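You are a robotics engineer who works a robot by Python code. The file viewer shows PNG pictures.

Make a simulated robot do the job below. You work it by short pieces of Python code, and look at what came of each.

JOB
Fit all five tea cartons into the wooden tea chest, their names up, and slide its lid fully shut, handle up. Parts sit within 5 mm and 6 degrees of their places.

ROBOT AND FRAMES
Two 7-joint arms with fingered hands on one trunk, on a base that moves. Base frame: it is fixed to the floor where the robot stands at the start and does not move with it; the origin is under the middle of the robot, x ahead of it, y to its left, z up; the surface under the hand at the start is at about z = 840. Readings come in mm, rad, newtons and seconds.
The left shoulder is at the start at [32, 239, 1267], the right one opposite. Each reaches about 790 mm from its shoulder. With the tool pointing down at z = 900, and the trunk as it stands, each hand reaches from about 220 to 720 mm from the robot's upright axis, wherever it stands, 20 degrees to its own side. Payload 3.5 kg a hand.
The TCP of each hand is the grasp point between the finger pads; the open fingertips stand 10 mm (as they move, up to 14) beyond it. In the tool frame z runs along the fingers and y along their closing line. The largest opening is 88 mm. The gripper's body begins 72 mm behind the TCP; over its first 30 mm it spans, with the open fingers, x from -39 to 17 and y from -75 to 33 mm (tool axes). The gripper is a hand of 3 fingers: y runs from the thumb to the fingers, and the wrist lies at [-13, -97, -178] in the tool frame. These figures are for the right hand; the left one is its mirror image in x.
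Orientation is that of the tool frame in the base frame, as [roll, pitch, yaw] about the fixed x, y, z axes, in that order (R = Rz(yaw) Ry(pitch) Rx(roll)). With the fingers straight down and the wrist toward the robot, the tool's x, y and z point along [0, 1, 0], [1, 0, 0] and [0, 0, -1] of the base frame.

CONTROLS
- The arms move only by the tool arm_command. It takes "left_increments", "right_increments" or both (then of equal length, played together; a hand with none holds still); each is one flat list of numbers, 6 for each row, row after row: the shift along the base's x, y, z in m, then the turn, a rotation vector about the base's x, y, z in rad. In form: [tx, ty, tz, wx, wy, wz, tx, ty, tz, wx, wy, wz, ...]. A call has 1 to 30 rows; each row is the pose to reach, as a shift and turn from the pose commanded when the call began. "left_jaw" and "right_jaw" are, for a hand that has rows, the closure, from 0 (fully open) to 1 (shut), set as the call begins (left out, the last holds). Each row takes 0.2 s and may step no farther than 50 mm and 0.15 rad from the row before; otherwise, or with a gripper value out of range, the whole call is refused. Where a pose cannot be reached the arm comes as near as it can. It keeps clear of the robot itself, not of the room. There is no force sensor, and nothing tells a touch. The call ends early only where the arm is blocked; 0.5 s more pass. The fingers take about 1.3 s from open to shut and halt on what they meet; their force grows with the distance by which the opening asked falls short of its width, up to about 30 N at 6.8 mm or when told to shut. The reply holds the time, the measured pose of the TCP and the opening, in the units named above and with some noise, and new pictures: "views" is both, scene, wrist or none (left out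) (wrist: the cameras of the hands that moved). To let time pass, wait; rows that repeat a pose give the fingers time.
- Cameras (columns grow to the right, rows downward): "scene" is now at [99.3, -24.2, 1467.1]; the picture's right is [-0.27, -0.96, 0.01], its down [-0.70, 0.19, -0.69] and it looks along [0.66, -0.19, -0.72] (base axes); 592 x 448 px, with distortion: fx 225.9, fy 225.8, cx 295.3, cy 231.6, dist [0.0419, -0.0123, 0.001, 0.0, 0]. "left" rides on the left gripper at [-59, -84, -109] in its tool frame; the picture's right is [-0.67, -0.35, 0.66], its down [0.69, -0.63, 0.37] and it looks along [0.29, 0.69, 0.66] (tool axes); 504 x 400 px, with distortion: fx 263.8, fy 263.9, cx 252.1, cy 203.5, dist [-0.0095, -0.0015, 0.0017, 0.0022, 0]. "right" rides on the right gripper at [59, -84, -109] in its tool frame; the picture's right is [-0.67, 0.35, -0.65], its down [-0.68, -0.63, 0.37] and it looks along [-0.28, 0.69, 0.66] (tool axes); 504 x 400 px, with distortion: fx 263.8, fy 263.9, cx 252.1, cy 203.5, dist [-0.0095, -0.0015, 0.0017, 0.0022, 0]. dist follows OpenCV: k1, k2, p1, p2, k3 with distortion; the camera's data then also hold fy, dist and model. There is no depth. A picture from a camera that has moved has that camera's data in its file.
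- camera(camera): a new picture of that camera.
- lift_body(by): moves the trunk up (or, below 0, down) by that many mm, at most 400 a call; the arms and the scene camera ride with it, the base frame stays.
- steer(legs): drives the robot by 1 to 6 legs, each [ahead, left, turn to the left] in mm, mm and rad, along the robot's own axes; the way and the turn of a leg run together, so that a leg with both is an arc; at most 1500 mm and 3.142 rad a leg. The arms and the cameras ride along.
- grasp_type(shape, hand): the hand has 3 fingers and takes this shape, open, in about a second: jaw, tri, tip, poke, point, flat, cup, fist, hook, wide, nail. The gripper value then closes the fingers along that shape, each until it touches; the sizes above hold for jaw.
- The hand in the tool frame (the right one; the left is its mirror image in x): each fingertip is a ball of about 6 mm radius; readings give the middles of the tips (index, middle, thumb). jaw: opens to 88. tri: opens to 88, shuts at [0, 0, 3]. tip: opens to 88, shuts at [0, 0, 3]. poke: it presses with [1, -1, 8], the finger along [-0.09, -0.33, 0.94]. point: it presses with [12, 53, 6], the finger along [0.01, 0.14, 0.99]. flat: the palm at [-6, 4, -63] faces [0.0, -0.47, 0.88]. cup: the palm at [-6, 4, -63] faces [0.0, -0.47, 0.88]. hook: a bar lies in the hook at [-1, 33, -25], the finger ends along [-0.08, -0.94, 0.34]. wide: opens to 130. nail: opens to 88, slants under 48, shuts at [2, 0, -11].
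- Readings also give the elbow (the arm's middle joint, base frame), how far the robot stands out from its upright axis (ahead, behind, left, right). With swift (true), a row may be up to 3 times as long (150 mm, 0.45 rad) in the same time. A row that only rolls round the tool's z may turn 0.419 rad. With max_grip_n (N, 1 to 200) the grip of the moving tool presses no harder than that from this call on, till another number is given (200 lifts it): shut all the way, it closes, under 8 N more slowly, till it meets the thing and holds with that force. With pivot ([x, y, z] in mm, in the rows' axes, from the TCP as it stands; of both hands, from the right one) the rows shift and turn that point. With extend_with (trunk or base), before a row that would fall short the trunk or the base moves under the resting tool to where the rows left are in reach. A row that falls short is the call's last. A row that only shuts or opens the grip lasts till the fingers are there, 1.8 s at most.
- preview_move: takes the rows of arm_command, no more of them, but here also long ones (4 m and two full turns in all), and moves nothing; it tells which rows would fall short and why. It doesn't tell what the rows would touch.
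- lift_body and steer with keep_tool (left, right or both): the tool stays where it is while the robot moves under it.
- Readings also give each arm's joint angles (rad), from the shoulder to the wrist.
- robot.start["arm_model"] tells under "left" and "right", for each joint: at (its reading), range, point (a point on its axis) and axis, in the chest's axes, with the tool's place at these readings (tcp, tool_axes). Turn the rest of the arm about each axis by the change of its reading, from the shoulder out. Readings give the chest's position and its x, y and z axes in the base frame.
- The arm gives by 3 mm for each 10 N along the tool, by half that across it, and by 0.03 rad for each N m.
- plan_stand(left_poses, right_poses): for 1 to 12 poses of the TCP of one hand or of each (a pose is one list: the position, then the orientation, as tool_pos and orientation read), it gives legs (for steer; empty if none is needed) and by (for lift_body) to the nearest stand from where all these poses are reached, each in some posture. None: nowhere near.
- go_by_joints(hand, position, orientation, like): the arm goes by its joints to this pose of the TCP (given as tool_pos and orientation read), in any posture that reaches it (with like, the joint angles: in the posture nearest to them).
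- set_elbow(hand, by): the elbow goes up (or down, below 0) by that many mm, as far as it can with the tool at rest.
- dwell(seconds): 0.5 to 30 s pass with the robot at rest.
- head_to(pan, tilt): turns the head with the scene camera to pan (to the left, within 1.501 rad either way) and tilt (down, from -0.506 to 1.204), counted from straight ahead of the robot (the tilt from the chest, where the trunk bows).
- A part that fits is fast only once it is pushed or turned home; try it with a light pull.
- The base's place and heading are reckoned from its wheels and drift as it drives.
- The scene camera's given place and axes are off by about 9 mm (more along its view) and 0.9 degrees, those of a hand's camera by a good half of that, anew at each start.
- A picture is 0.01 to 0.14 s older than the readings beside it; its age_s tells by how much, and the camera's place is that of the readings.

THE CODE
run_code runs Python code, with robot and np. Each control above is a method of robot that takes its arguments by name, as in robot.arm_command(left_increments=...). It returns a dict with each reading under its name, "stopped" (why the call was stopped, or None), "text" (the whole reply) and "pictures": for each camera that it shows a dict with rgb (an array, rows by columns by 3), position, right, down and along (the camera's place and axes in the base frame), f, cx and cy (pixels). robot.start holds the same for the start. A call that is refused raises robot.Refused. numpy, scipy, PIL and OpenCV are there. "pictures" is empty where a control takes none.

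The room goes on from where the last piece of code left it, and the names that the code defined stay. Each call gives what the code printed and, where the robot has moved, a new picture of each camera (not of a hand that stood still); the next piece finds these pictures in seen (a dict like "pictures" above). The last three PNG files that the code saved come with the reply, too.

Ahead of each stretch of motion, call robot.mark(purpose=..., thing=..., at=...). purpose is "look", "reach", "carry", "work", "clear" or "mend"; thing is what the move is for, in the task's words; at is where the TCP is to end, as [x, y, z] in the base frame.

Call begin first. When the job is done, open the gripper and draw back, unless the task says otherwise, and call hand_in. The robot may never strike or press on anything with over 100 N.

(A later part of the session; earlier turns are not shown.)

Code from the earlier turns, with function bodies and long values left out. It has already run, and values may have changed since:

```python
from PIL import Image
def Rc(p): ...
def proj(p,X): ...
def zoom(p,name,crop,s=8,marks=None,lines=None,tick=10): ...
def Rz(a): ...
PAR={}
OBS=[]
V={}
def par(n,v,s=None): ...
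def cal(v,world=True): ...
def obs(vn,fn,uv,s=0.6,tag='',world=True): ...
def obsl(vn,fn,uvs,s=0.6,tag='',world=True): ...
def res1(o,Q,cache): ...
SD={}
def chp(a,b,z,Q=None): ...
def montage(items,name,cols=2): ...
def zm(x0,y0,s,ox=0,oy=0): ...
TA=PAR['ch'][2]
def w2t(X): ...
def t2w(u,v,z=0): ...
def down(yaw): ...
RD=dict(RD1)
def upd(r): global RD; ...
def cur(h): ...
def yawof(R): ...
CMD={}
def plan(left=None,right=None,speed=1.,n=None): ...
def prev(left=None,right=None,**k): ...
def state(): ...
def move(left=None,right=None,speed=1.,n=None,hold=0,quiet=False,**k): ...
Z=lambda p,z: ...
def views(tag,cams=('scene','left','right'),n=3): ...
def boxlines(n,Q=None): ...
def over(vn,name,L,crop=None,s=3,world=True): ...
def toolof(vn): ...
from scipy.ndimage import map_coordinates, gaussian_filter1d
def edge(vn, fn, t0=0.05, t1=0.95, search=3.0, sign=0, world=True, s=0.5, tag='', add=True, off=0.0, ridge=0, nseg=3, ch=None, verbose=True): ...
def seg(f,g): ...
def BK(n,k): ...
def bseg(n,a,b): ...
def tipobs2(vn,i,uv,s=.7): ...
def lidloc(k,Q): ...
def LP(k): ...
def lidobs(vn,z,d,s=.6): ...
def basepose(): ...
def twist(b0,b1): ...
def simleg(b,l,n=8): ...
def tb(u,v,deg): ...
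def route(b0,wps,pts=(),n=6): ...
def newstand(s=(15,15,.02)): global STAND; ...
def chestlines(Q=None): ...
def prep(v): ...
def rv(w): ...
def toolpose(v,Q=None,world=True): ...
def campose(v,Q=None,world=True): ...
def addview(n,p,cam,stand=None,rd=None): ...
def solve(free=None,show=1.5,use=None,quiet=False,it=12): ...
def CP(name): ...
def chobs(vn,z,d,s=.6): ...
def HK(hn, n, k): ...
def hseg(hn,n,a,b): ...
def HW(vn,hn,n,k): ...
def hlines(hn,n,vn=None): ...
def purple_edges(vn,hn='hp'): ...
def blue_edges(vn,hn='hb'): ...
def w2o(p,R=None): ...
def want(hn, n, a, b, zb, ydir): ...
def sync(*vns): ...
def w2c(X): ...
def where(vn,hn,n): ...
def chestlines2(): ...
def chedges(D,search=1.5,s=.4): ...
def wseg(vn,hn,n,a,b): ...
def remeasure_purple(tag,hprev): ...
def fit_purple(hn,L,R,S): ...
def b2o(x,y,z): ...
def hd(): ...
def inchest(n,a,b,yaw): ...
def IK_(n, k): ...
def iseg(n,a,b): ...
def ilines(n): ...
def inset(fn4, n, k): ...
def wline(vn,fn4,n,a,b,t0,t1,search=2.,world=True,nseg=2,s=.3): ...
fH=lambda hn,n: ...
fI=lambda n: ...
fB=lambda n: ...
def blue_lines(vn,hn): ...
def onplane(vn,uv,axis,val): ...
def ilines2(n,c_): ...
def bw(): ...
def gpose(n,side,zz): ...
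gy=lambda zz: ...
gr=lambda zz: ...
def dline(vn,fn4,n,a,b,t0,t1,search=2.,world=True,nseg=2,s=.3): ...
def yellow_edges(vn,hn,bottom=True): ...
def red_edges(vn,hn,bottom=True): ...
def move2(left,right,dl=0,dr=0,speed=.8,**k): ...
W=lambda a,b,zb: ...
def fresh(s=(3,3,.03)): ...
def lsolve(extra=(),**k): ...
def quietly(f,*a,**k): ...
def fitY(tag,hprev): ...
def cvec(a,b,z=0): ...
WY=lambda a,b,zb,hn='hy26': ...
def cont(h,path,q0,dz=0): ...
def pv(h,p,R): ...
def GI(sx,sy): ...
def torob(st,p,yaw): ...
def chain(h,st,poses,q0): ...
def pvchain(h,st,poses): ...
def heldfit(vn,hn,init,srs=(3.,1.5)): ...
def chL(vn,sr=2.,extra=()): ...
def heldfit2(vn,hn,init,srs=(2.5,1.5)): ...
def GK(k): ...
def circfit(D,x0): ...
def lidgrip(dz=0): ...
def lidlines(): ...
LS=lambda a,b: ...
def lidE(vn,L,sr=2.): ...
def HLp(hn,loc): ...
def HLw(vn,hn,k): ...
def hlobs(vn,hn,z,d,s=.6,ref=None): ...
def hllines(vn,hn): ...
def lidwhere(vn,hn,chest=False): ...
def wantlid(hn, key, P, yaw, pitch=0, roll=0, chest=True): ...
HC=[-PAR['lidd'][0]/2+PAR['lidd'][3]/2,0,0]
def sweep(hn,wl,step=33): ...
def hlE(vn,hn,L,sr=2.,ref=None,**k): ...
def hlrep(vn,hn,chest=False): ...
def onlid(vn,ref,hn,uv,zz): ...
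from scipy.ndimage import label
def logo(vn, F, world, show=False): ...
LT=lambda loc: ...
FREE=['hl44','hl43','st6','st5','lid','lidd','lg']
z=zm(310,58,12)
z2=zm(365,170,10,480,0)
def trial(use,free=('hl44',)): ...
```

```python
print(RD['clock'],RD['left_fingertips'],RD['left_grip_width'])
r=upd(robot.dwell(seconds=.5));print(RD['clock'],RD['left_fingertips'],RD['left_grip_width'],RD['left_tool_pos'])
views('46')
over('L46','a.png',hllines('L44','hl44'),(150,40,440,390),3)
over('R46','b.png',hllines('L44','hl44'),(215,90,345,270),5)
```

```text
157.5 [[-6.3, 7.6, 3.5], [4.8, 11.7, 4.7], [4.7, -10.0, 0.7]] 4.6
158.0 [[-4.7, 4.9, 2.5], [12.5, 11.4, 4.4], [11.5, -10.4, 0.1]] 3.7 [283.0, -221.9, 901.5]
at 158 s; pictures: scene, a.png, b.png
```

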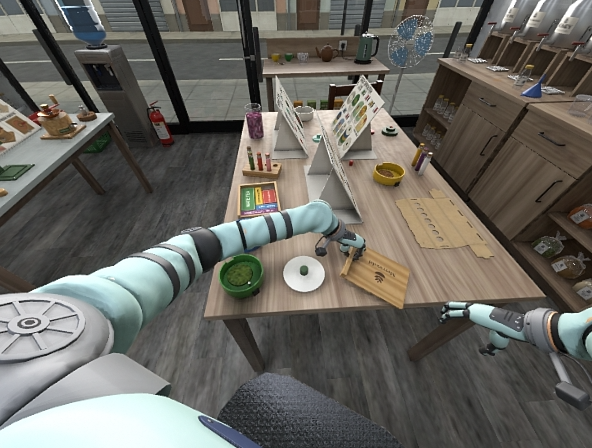

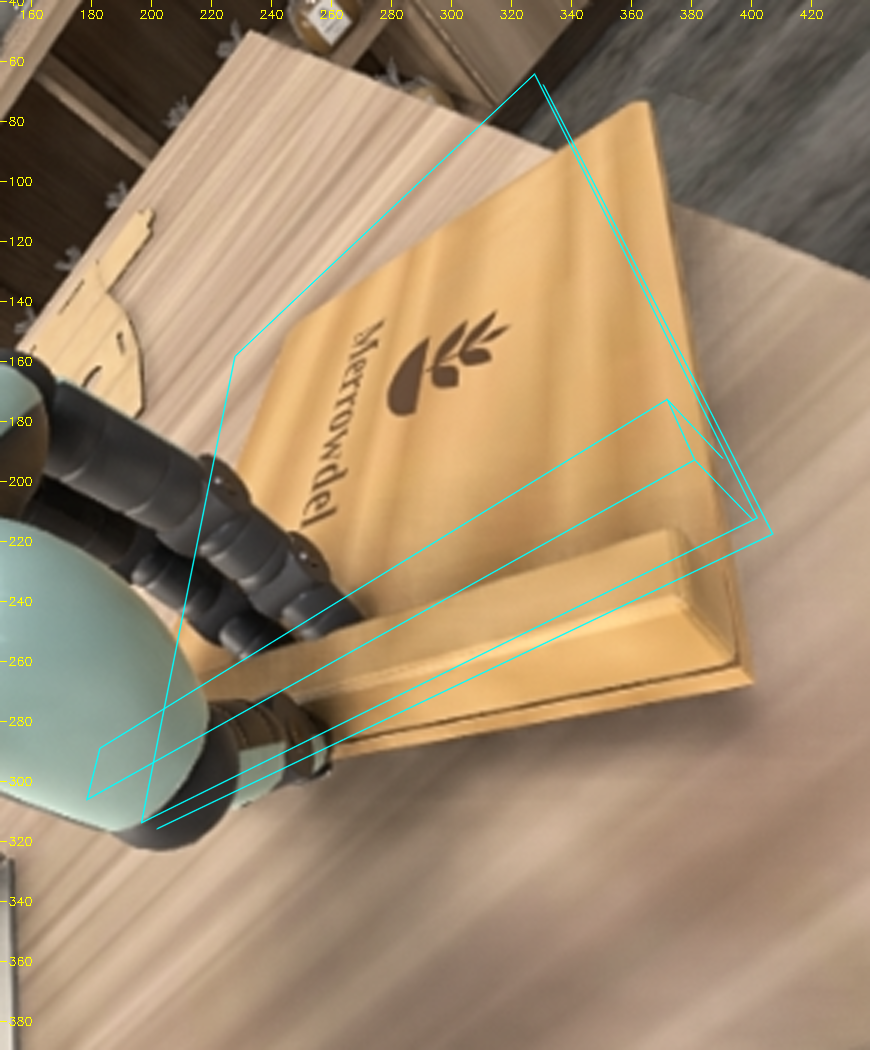

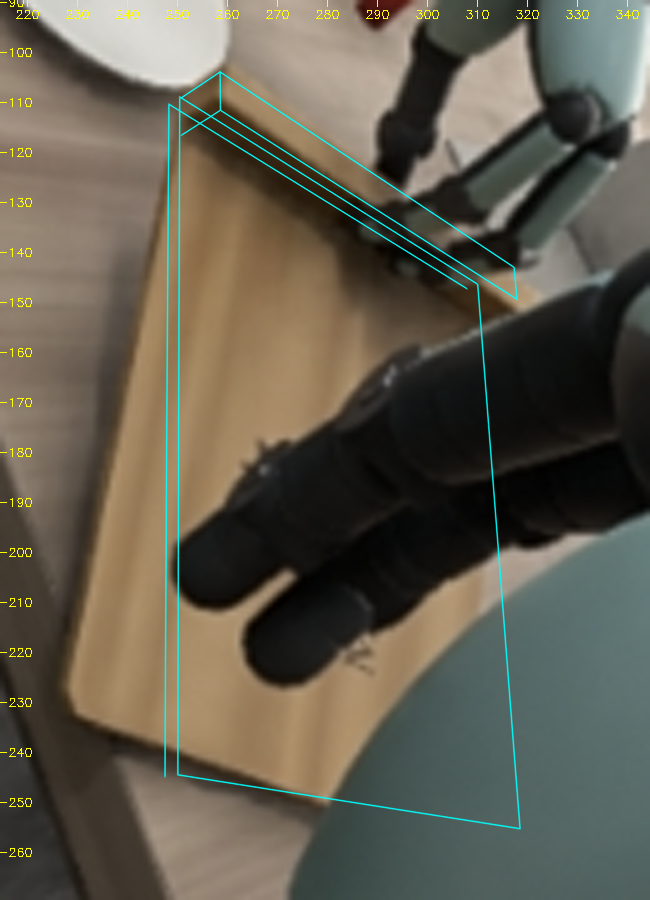

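```python
p0,R0=cur('left');CMD['left']=(p0,R0)
pd=Z(p0,858.0)
robot.mark(purpose='mend',thing='lid of the tea chest',at=[float(x) for x in pd])
move(left=[(pd,R0)],n=3,max_grip_n=12);print(RD['left_fingertips'])
views('47')
zoom(V['L47'],'a.png',(150,40,440,390),3)
zoom(V['R47'],'b.png',(200,90,345,290),5)
```

```text
left err [-0.6  0.9  0. ] [-0.002  0.002 -0.   ]
["left joints allow a turn about the tool's z of: [0.698, -2.094]"]
left [ 282.4 -221.   858. ] yaw -1.931 tilt [-0.106  0.    -0.   ] w 6.1 q [0.81, 0.445, -0.866, 1.147, 1.55, -0.908, -0.417] el [289.1, 162.3, 1084.0]
right [  -5.3 -283.1  985.4] yaw 0.291 tilt [-0.007  0.008 -0.   ] w 62.1 q [0.419, 1.108, -0.527, 2.131, 1.67, -1.237, 0.07] el [-380.9, -312.8, 1145.6]
t 159.1 base [-119.5, 126.9, -0.797] chest [-132.1, 141.5, 1266.4] [0.6925, -0.7204, -0.0376] trunk [-341.0, 113.0] out [565.0, 258.0, 394.0, 571.0]
[[-5.9, 9.8, 3.8], [10.3, 5.7, 2.0], [-5.7, -13.1, 2.6]]
at 159 s; pictures: scene, left, a.png, b.png
```

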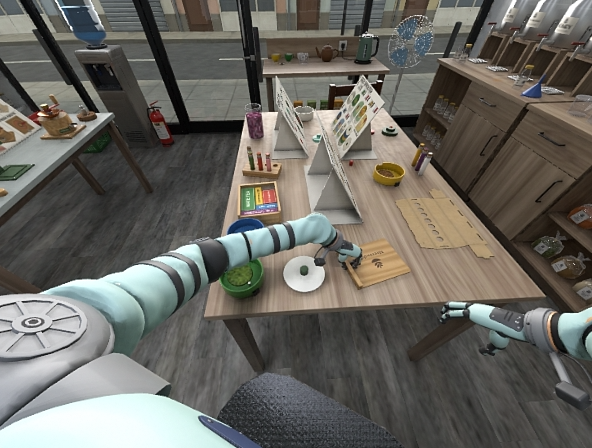

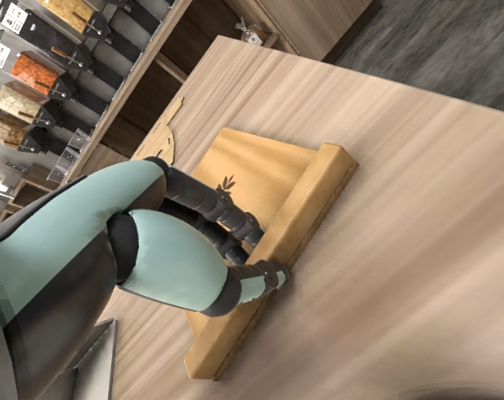

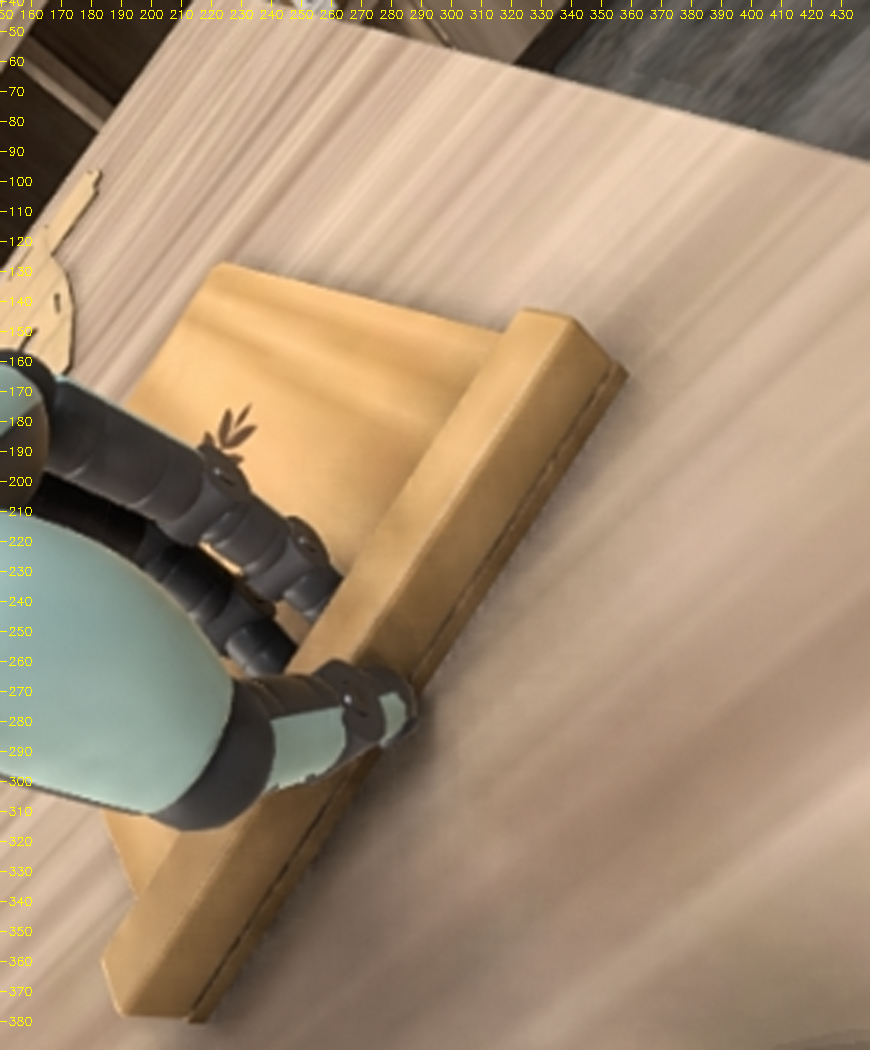

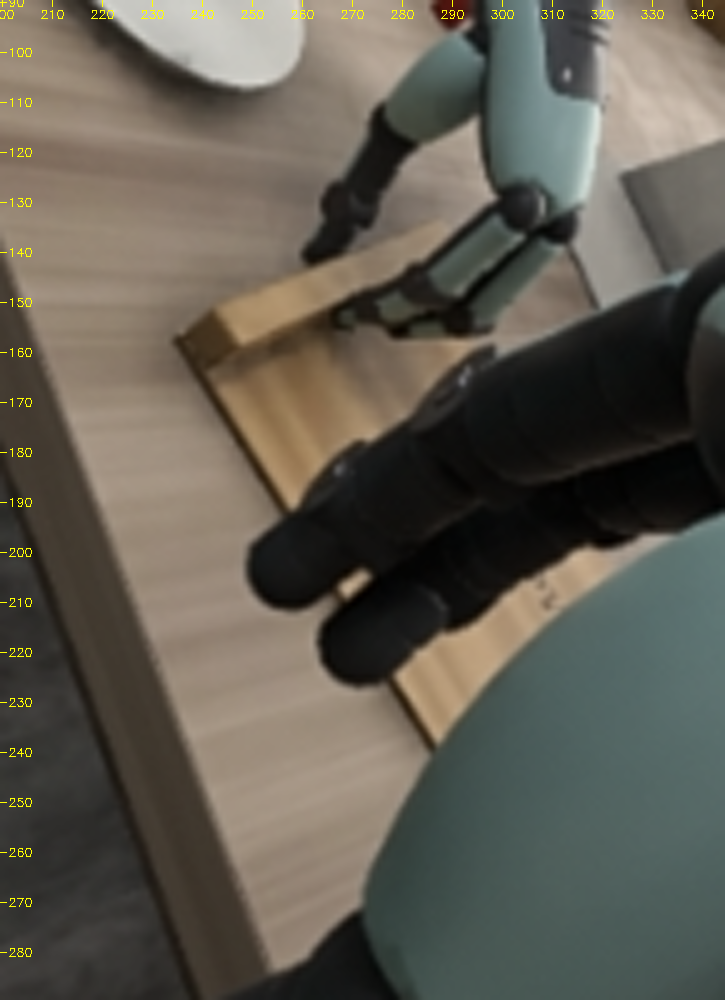

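```python
OBS[:]=[o for o in OBS if not(o['v'][1:] in('43','44') and ('hl43' in o.get('dep',()) or 'hl44' in o.get('dep',())))]
lsolve(['st6','st5','lid','lidd','lg'],quiet=True);print(PAR['lidd'].round(2).tolist(),PAR['lg'].round(2).tolist())
par('lidd',PAR['lidd'],.2)
OLDL=[o for o in OBS if 'lid' in o.get('dep',())];OBS[:]=[o for o in OBS if 'lid' not in o.get('dep',())]
R,t=toolpose('L47');yl=yawof(R)+np.radians(20)
par('lid',np.r_[t[:2]+88.7*np.array([np.cos(yl),np.sin(yl)]),yl],[15,15,.2])
lidobs('L47',zm(150,40,3),dict(hFRt=(523,308),hNRt=(574,316),NRb=(629,371),NLb=(204,1024),hNLt=(119,1014)),.7)
lidobs('R47',zm(200,90,5),dict(hNRt=(213,306),hFRt=(235,346),NRb=(173,338)),.7)
lsolve(['st6','lid'],quiet=True)
lidE('L47',[('FRt','FLt',.08,.45),('FRt','NRt',.06,.6),('NRb','NLb',.03,.4),('NRb','NLb',.7,.97),('hFRt','hFLt',.04,.4)],2.5)
lidE('R47',[('NRb','FRb',.03,.3),('hNRt','hNLt',.05,.4)],2.)
lidE('S47',[('FRt','FLt',.08,.9),('NRb','FRb',.05,.9)],1.5)
lsolve(['st6','lid'],quiet=True)
for o in OBS:
    if o['v'][1:]=='47': print(o['v'],o['tag'],res1(o,PAR,{}).round(1))
print(w2t(Z(PAR['lid'],0)),np.degrees(PAR['lid'][2]-TA),PAR['v_L47'].round(3).tolist())
def tipsinlid(vn):
    R,t=toolpose(vn);tips=np.array(V[vn]['rd']['left_fingertips'])@R.T+t
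    print('tips in lid frame',((tips-np.r_[PAR['lid'][:2],PAR['zt'][0]])@Rz(PAR['lid'][2])-HC).round(1).tolist())
tipsinlid('L47')
over('L47','a.png',lidlines(),(150,100,400,390),3.5)
```

```text
cost 137.4 prior 23.7 n 168 it 2
[189.53, 145.71, 4.2, 12.82, 15.22, 144.74] [12.28, -0.53, 12.47, -17.31]
cost 79.7 prior 13.0 n 112 it 2
   L47 lidFRtFLt [0.1, 0.5] [20, 11]
   L47 lidFRtNRt [0.1, 0.1] [29, 37]
   L47 lidNRbNLb [-0.5, -0.5] [20, 19]
   L47 lidNRbNLb [-1.2] [4]
   L47 lidhFRthFLt [0.2, 0.3] [14, 14]
   R47 lidNRbFRb [0.1] [37]
   R47 lidhNRthNLt [0.5, 0.3] [17, 28]
   S47 lidFRtFLt [-0.3, -0.1] [13, 12]
   S47 lidNRbFRb [-0.9, -0.7] [37, 44]
cost 88.5 prior 14.7 n 128 it 2
L47 lidhFRt [-0.2 -0.9]
L47 lidhNRt [0.3 0. ]
L47 lidNRb [0.1 0.5]
L47 lidNLb [ 0.2 -0. ]
L47 lidhNLt [0.6 1.1]
R47 lidhNRt [0.2 0.2]
R47 lidhFRt [ 0.5 -0.2]
R47 lidNRb [-0.2  0.5]
L47 lidFRtFLt [-0.1  0.4]
L47 lidFRtNRt [-0.  0.]
L47 lidNRbNLb [-0.4 -0.3]
L47 lidNRbNLb [-0.7]
L47 lidhFRthFLt [0.3 0.4]
R47 lidNRbFRb [0.1]
R47 lidhNRthNLt [0.3 0.1]
S47 lidFRtFLt [-0.2  0.1]
S47 lidNRbFRb [-0.3 -0. ]
[147.6 518.1   0. ] -73.5679049760857 [0.108, -0.182, -0.42, 0.001, -0.0, 0.0]
tips in lid frame [[11.4, -6.3, 13.5], [12.6, 10.4, 14.8], [-10.2, 1.3, 12.3]]
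at 159 s; pictures: a.png
```

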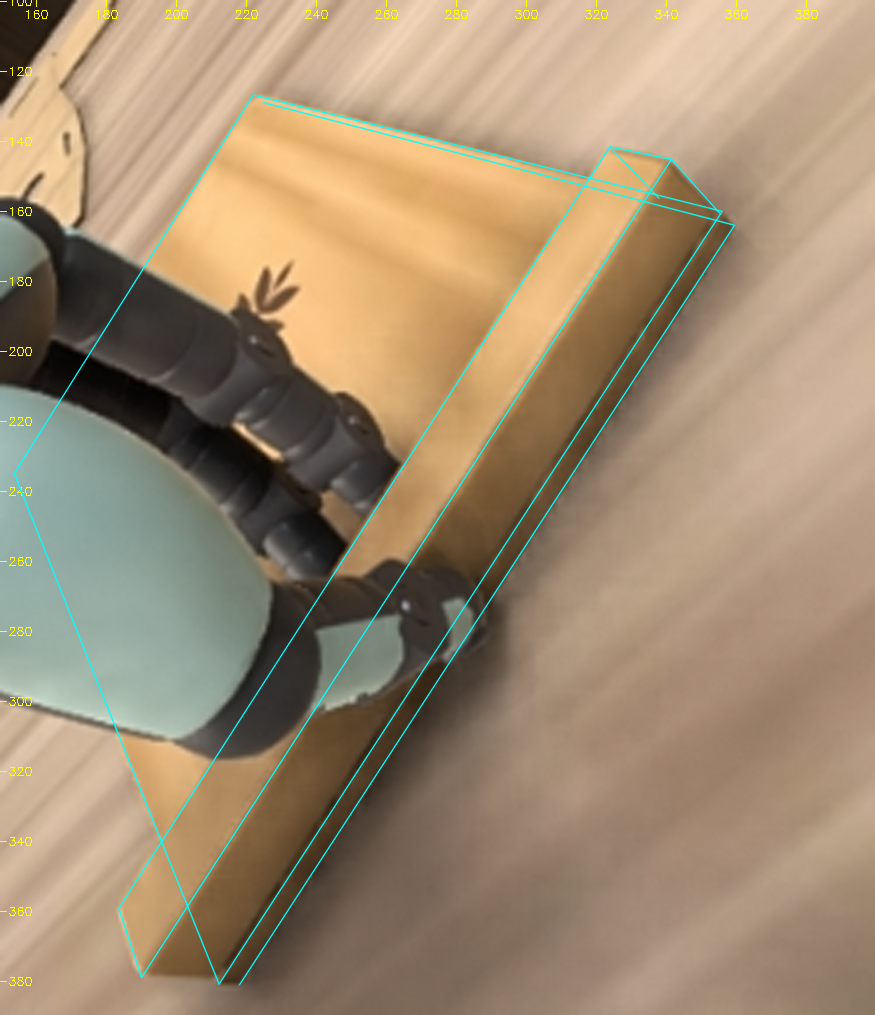

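```python
TILT=np.radians(13)
def lidgrip(dz=0):
    L,W,t,hw,hh,hl=PAR['lidd'];y=PAR['lid'][2]
    c_=Rz(y)@np.array([-L/2+hw/2,0,0])+np.r_[PAR['lid'][:2],PAR['zt'][0]+11.5+dz]
    R=down(y)@rv(np.array([-TILT,0,0]));return w2o(c_-R@np.array([1.,-.7,3.]),R)
sync('L47');pg,Rg=lidgrip(.8);print(pg-CMD['left'][0])
prev(left=[(pg,Rg)],n=5)
robot.mark(purpose='mend',thing='lid of the tea chest',at=[float(x) for x in pg])
move(left=[(pg,Rg)],n=5,left_jaw=1-25/88)
views('48')
over('L48','a.png',lidlines(),(150,60,420,370),3.5)
```

```text
[-3.5  3.6 -0.8]
5 rows; every row is in reach
left fingertips at the last pose, as now bent (base frame): [[273.0, -229.0, 855.0], [289.0, -225.0, 856.0], [275.0, -206.0, 851.0]]
left err [ 1.2 -0.5  0.4] [-0.003  0.    -0.003]
["left joints allow a turn about the tool's z of: [1.396, -1.222]"]
left [ 280.8 -218.6  857.7] yaw -1.606 tilt [-0.23  0.   -0.  ] w 25.0 q [0.639, 0.463, -0.805, 1.374, 0.997, -0.724, 0.11] el [274.3, 203.1, 1049.7]
right [  -5.2 -283.2  985.3] yaw 0.291 tilt [-0.007  0.008 -0.   ] w 62.1 q [0.419, 1.108, -0.527, 2.129, 1.67, -1.237, 0.068] el [-380.9, -312.8, 1145.6]
t 160.5 base [-119.5, 126.9, -0.797] chest [-132.2, 141.6, 1266.3] [0.6925, -0.7205, -0.0375] trunk [-341.0, 113.0] out [571.0, 259.0, 411.0, 571.0]
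at 161 s; pictures: scene, left, a.png
```

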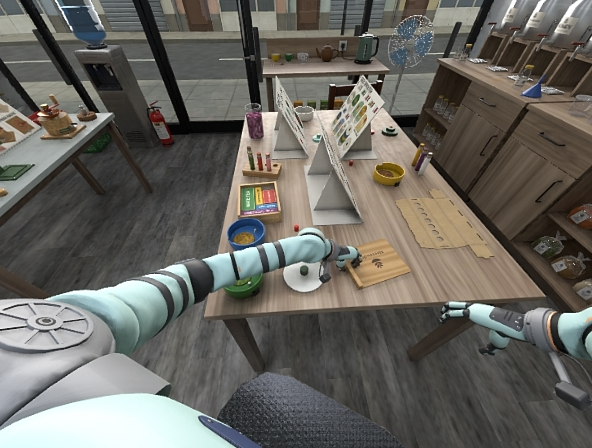

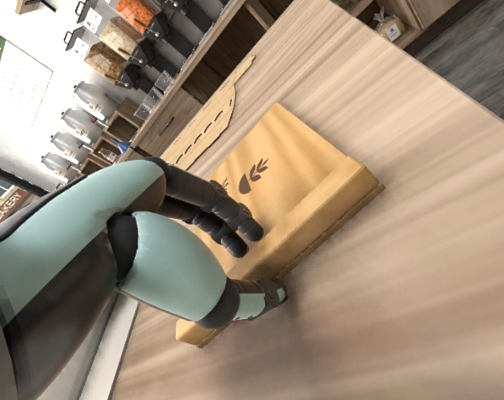

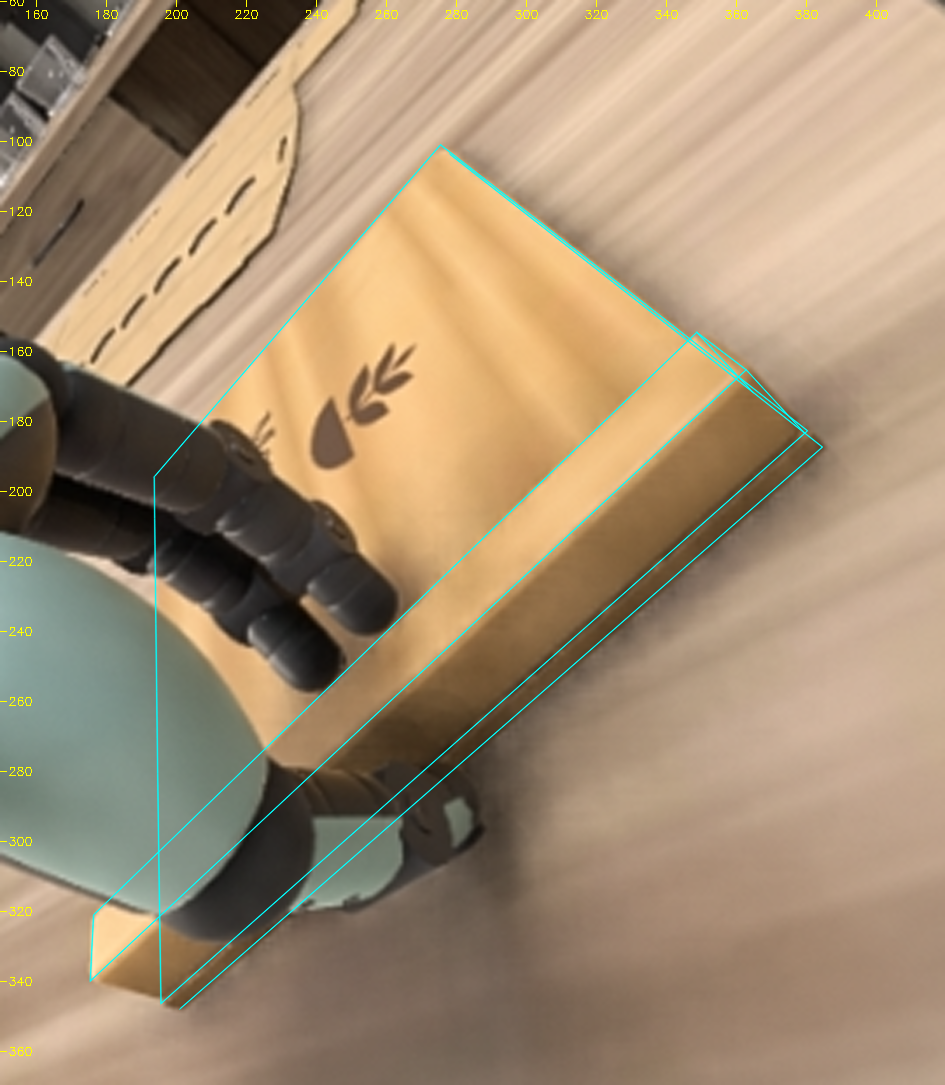

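```python
lidE('L48',[('FRt','FLt',.08,.65),('FRt','NRt',.06,.7),('NRb','NLb',.05,.4),('hFRt','hFLt',.05,.35),('hNLt','hNLb',.15,.85)],2.);logo('L48',LT,True)
lsolve(['st6','lid'],quiet=True);tipsinlid('L48')
sync('L48');pg,Rg=lidgrip(0);print(pg-CMD['left'][0])
robot.mark(purpose='reach',thing='lid of the tea chest',at=[float(x) for x in pg])
move(left=[(pg,Rg)],n=2,hold=1,left_jaw=1.,max_grip_n=10);print(RD['left_fingertips'])
views('49',('left','right'))
over('L49','a.png',lidlines(),(150,60,420,370),3.5);tipsinlid('L49')
```

```text
L48 lidFRtFLt [-0.2, 0.2] [18, 8]
   L48 lidFRtNRt [0.0, -0.1] [32, 42]
   L48 lidNRbNLb [-1.1, -1.0] [20, 17]
   L48 lidhFRthFLt [-0.2, -0.1] [15, 14]
   L48 lidhNLthNLb [-0.5, -0.5] [31, 51]
   L48 logo [11.94, -0.72] 4147 [11.86, -17.02] 3092
cost 100.3 prior 15.6 n 142 it 2
tips in lid frame [[18.6, -4.4, 17.1], [18.5, 10.0, 17.5], [-17.9, -1.1, 8.6]]
[-1.2 -0.  -1.6]
left err [-2.1  0.2  0.1] [-0.001 -0.002 -0.003]
["left joints allow a turn about the tool's z of: [1.396, -1.222]"]
left [ 277.6 -217.9  856.6] yaw -1.607 tilt [-0.228  0.002 -0.   ] w 10.8 q [0.635, 0.459, -0.805, 1.372, 0.99, -0.723, 0.11] el [271.4, 201.3, 1051.6]
right [  -5.2 -283.3  985.2] yaw 0.291 tilt [-0.007  0.008 -0.   ] w 62.1 q [0.419, 1.108, -0.527, 2.129, 1.67, -1.237, 0.07] el [-380.9, -312.8, 1145.6]
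t 161.6 base [-119.5, 126.9, -0.797] chest [-132.2, 141.5, 1266.3] [0.6925, -0.7205, -0.0376] trunk [-341.0, 113.0] out [565.0, 259.0, 410.0, 571.0]
[[-4.8, 11.2, 2.2], [9.7, 11.3, 3.4], [0.1, -13.0, 3.1]]
tips in lid frame [[11.7, -6.7, 15.0], [12.1, 7.8, 13.9], [-11.6, -1.8, 8.7]]
at 162 s; pictures: scene, left, a.png
```

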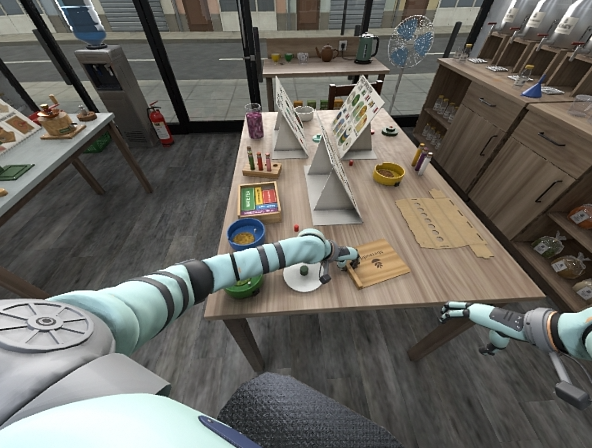

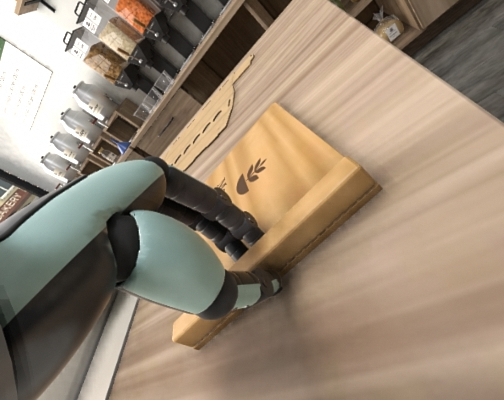

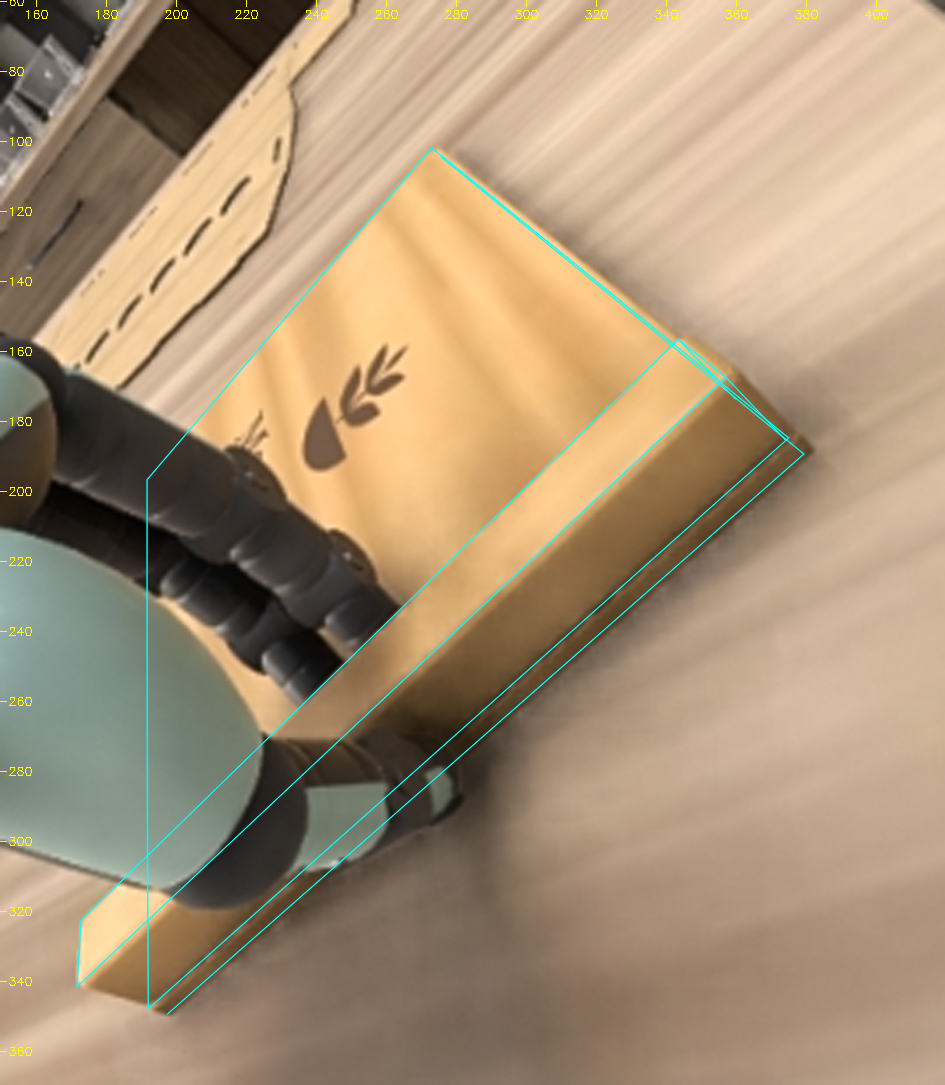

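```python
p0,R0=CMD['left']
robot.mark(purpose='carry',thing='lid of the tea chest',at=[float(x) for x in w2o(chp(-270,10,66))])
move(left=[(p0+[0,0,45],R0)],n=5);print(RD['left_fingertips'])
views('50')
par('hl50',[0,-1,3,.3,0,0],[6,6,6,.4,.4,.4])
zoom(V['L50'],'a.png',(150,60,420,370),3.5)
zoom(V['R50'],'b.png',(220,90,365,270),5)
```

```text
left err [ 0.4 -0.7 -2.5] [ 0.002 -0.001  0.   ]
["left joints allow a turn about the tool's z of: [1.571, -1.396]"]
left [ 280.1 -218.8  899. ] yaw -1.604 tilt [-0.225  0.001 -0.   ] w 11.1 q [0.665, 0.504, -0.773, 1.499, 1.009, -0.859, 0.23] el [285.2, 203.1, 1061.4]
right [  -5.1 -283.2  985.2] yaw 0.291 tilt [-0.007  0.008 -0.   ] w 62.1 q [0.419, 1.108, -0.527, 2.129, 1.67, -1.237, 0.07] el [-380.9, -312.8, 1145.6]
t 162.9 base [-119.5, 126.9, -0.797] chest [-131.9, 141.5, 1266.3] [0.6925, -0.7205, -0.0378] trunk [-341.0, 113.0] out [565.0, 258.0, 421.0, 571.0]
[[-5.9, 10.4, 2.6], [9.7, 11.3, 3.4], [-0.2, -10.6, 1.9]]
at 163 s; pictures: scene, left, a.png, b.png
```

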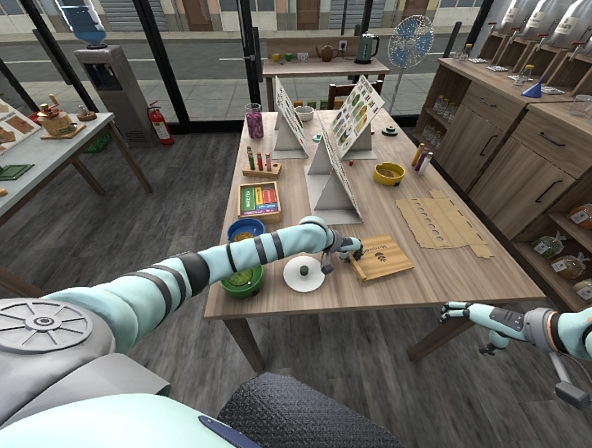

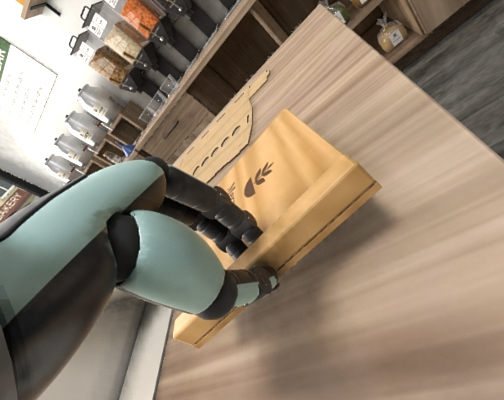

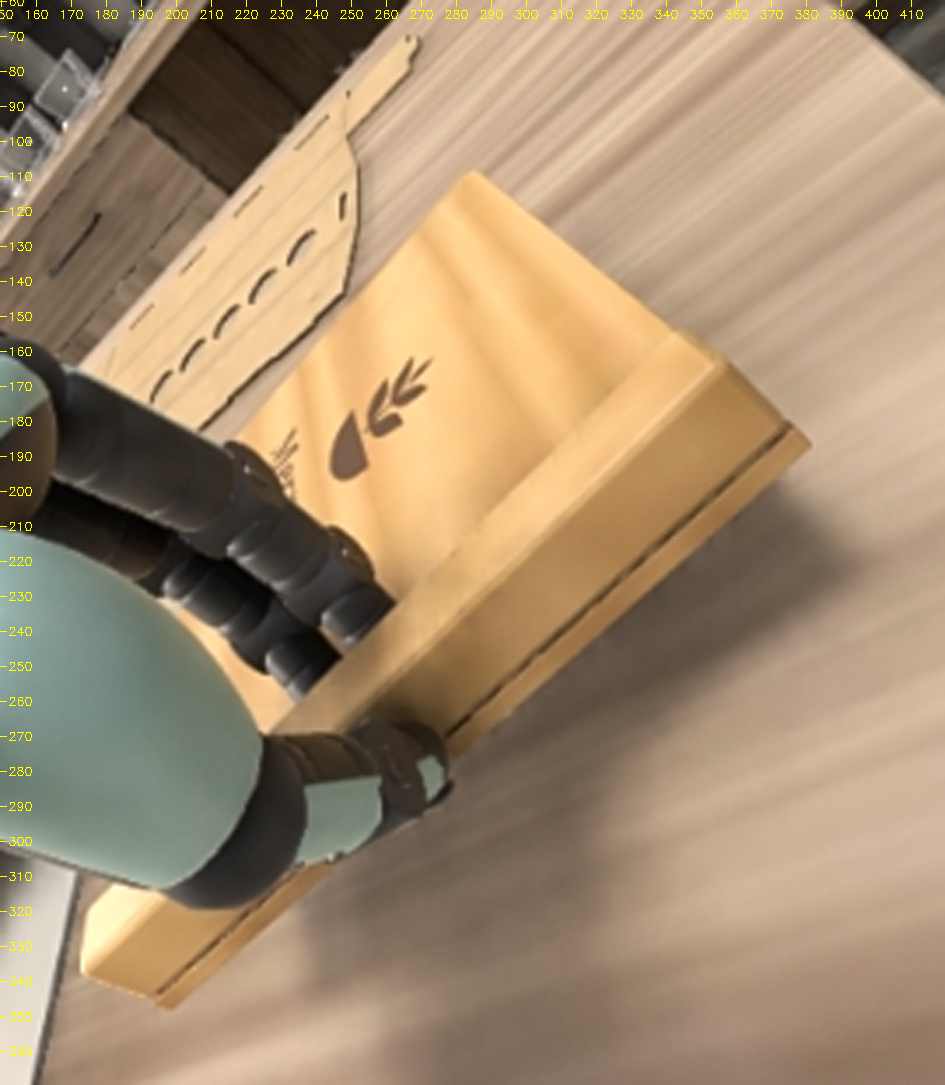

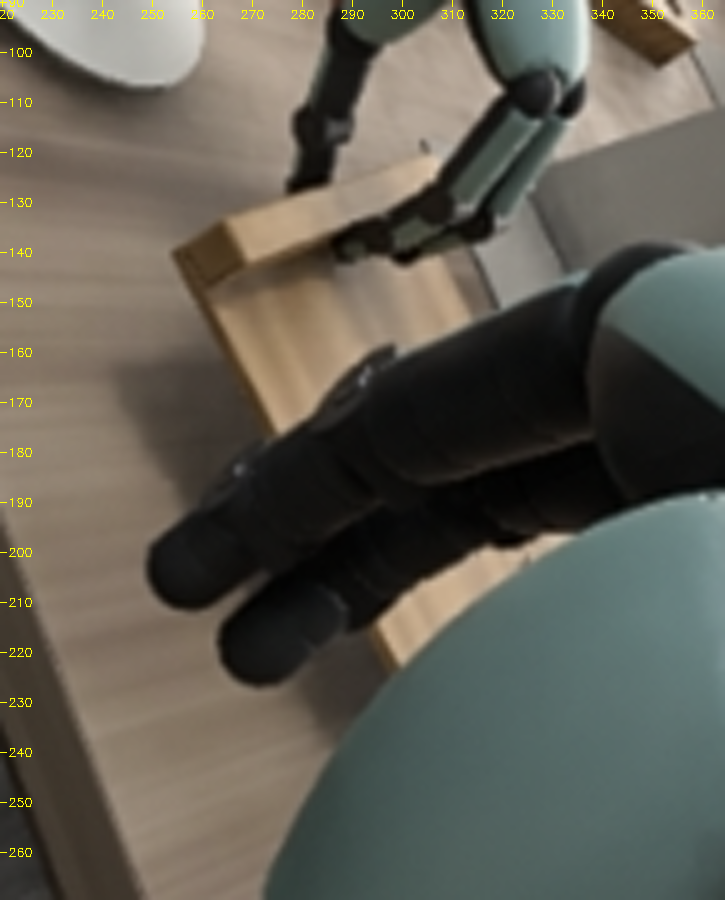

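```python
def lidfit(vn,hn,init=None,srs=(4.,2.,1.5),front=(.08,.6),right=(.06,.7),verbose=False,keep=()):
    if init is not None: par(hn,PAR[init],[3,3,3,.15,.15,.15])
    for i,sr in enumerate(srs):
        OBS[:]=[o for o in OBS if not(o['v']==vn and o['world']=='tool' and o['tag'] not in keep)]
        vb=verbose and i==len(srs)-1
        L=[('NRb','NLb',.04,.4),('NRb','NLb',.86,.97),('hNLt','hNLb',.15,.85),('hNRt','hNRb',.2,.8)]
        if front: L.append(('FRt','FLt')+front)
        if right: L.append(('FRt','NRt')+right)
        hlE(vn,hn,L,sr,verbose=vb)
        try: logo(vn,lambda loc:HLp(hn,loc),'tool')
        except Exception as e: print('no logo',e)
        solve(free=[hn],quiet=not vb,show=.7)
PAR['hl50']=np.array([0,-1,3,.3,0,0.])
hlobs('L50','hl50',zm(150,60,3.5),dict(FRt=(472,166),NRb=(814,443),NLb=(171,1011),hNLt=(79,970),hNRt=(722,355)))
solve(free=['hl50'],quiet=True)
lidfit('L50','hl50',None,(2.5,1.5),verbose=True);hlrep('L50','hl50');print(SD['hl50'].round(3).tolist())
over('L50','a.png',hllines('L50','hl50'),(150,60,420,370),3.5)
over('R50','b.png',hllines('L50','hl50'),(220,90,365,270),5)
sync('L50')
wl=[wantlid('hl50',HC,(104,320,80),-62,-1.5,0,False),wantlid('hl50',HC,(98,215,82),-35,-1,0,False),wantlid('hl50','FLb',(-112,63,64),-6,-1,0)]
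sweep('hl50',wl,50);prev(left=wl,speed=.55)
```

```text
cost 6.6 prior 0.1 n 10 it 2
   L50 logo [13.35, 0.19] 4274 [13.22, -16.14] 3302
cost 10.1 prior 0.0 n 16 it 2
   L50 hlNRbNLb [-0.1, 0.0] [24, 25]
   L50 hlNRbNLb [0.0, -0.1] [14, 14]
   L50 hlhNLthNLb [-0.1, -0.2] [20, 22]
   L50 hlhNRthNRb [0.0, 0.0] [30, 30]
   L50 hlFRtFLt [-0.3, -0.1] [20, 16]
   L50 hlFRtNRt [-0.6, -0.2] [22, 29]
   L50 logo [12.53, -0.51] 4104 [12.59, -16.79] 3186
cost 9.8 prior 0.0 n 16 it 1
hl50 [ 0.1 -0.3  2.8] [17.33, -0.67, 0.24]
{'FLb': [242.2, 589.3, 28.6], 'FRb': [102.2, 629.7, 30.1], 'NLb': [190.0, 407.7, 43.3], 'NRb': [50.0, 448.1, 44.7]} pitch up -4.43 roll left-up -0.56 yaw -73.95
tips in lid frame [[10.2, -6.0, 15.3], [11.2, 9.7, 15.0], [-10.1, -0.3, 9.8]]
[0.104, 0.138, 0.256, 0.002, 0.003, 0.001]
[[242.0, 589.0], [102.0, 630.0], [50.0, 448.0], [190.0, 408.0]] z [29.0, 30.0, 45.0, 43.0] card 83 a max -236
[[245.0, 518.0], [109.0, 571.0], [41.0, 394.0], [177.0, 341.0]] z [59.0, 60.0, 68.0, 68.0] card 80 a max -226
[[254.0, 449.0], [125.0, 517.0], [37.0, 350.0], [166.0, 282.0]] z [75.0, 75.0, 80.0, 80.0] card 71 a max -211
[[267.0, 377.0], [151.0, 465.0], [37.0, 313.0], [153.0, 226.0]] z [77.0, 77.0, 81.0, 81.0] card 58 a max -191
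[[281.0, 302.0], [184.0, 411.0], [43.0, 284.0], [140.0, 176.0]] z [79.0, 79.0, 82.0, 82.0] card 61 a max -170
[[295.0, 239.0], [219.0, 364.0], [57.0, 265.0], [133.0, 141.0]] z [79.0, 79.0, 82.0, 82.0] card 81 a max -150
[[305.0, 181.0], [253.0, 317.0], [76.0, 249.0], [128.0, 113.0]] z [76.0, 76.0, 79.0, 79.0] card 77 a max -135
[[313.0, 127.0], [286.0, 270.0], [99.0, 235.0], [126.0, 92.0]] z [71.0, 71.0, 74.0, 74.0] card 85 a max -122
[[318.0, 83.0], [317.0, 228.0], [127.0, 227.0], [129.0, 81.0]] z [64.0, 64.0, 67.0, 67.0] card 117 a max -112
21 rows; every row is in reach
left fingertips at the last pose, as now bent (base frame): [[387.0, 35.0, 924.0], [392.0, 49.0, 923.0], [369.0, 48.0, 919.0]]
at 163 s; pictures: scene, a.png, b.png
```

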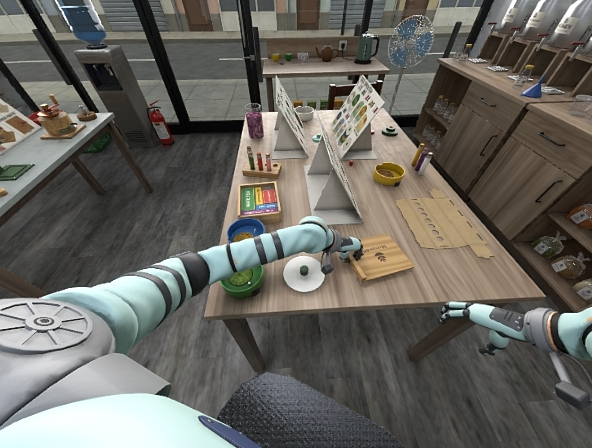

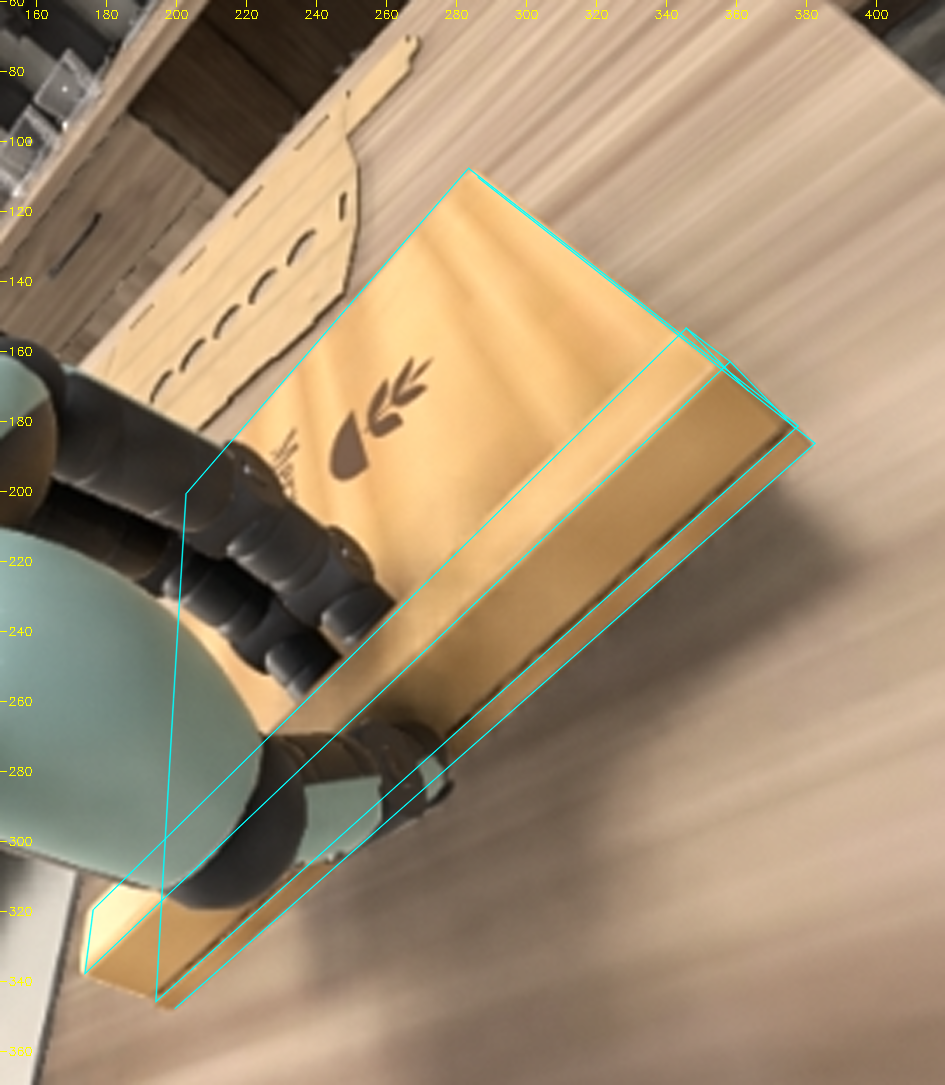

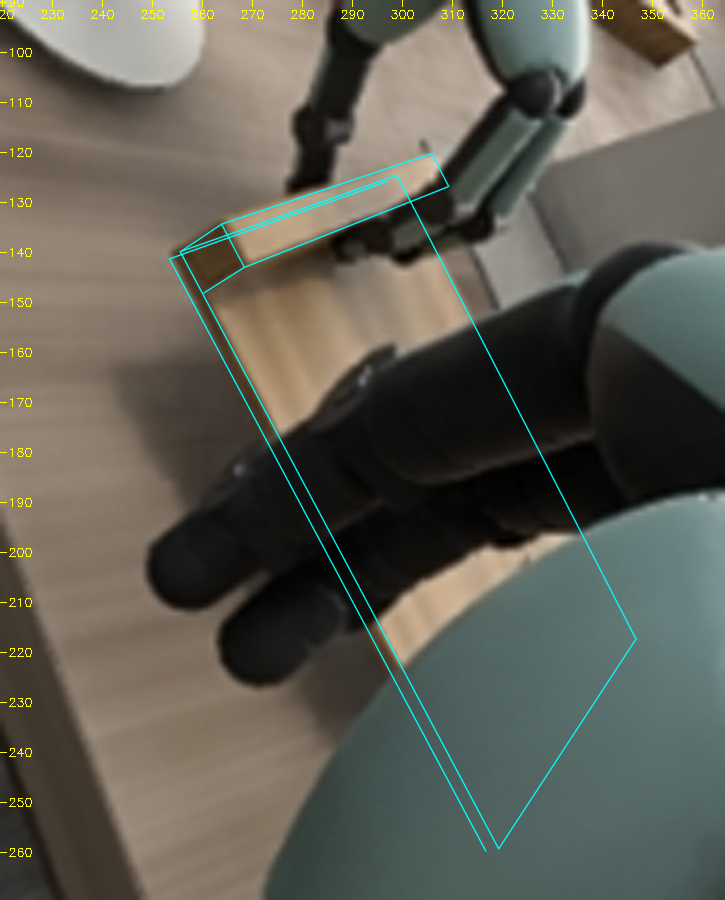

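```python
wl=[wantlid('hl50',HC,(104,320,82),-62,-1,0,False),wantlid('hl50',HC,(98,215,86),-35,0,0,False),wantlid('hl50','FLb',(-110,63,74),-6,0,0)]
prev(left=wl,speed=.62)
robot.mark(purpose='carry',thing='lid of the tea chest',at=[float(x) for x in wl[-1][0]])
move(left=wl,speed=.62);print(RD['left_fingertips'])
views('51')
over('L51','a.png',hllines('L51','hl50')+chestlines2(),(100,10,420,370),3.2)
zoom(V['L51'],'b.png',(130,20,330,220),5)
```

```text
19 rows; every row is in reach
left fingertips at the last pose, as now bent (base frame): [[388.0, 35.0, 931.0], [394.0, 49.0, 930.0], [370.0, 47.0, 926.0]]
left err [-1.8 -0.3 -1.1] [0.002 0.006 0.001]
["left joints allow a turn about the tool's z of: [5.76, -0.873]"]
left [379.1  43.  929.6] yaw -0.325 tilt [-0.297  0.011 -0.002] w 11.4 q [-0.065, 0.342, -0.209, 2.197, 0.127, -1.597, 1.262] el [137.8, 349.2, 978.7]
right [  -5.  -283.   985.3] yaw 0.291 tilt [-0.007  0.008 -0.   ] w 62.1 q [0.421, 1.107, -0.529, 2.126, 1.672, -1.239, 0.068] el [-381.6, -312.1, 1143.2]
t 167.3 base [-119.5, 126.9, -0.797] chest [-132.5, 140.4, 1266.6] [0.6925, -0.7205, -0.037] trunk [-341.0, 113.0] out [439.0, 259.0, 399.0, 570.0]
[[-5.9, 10.4, 2.6], [8.5, 9.8, 2.4], [-1.2, -11.9, 2.7]]
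at 167 s; pictures: scene, left, a.png, b.png
```

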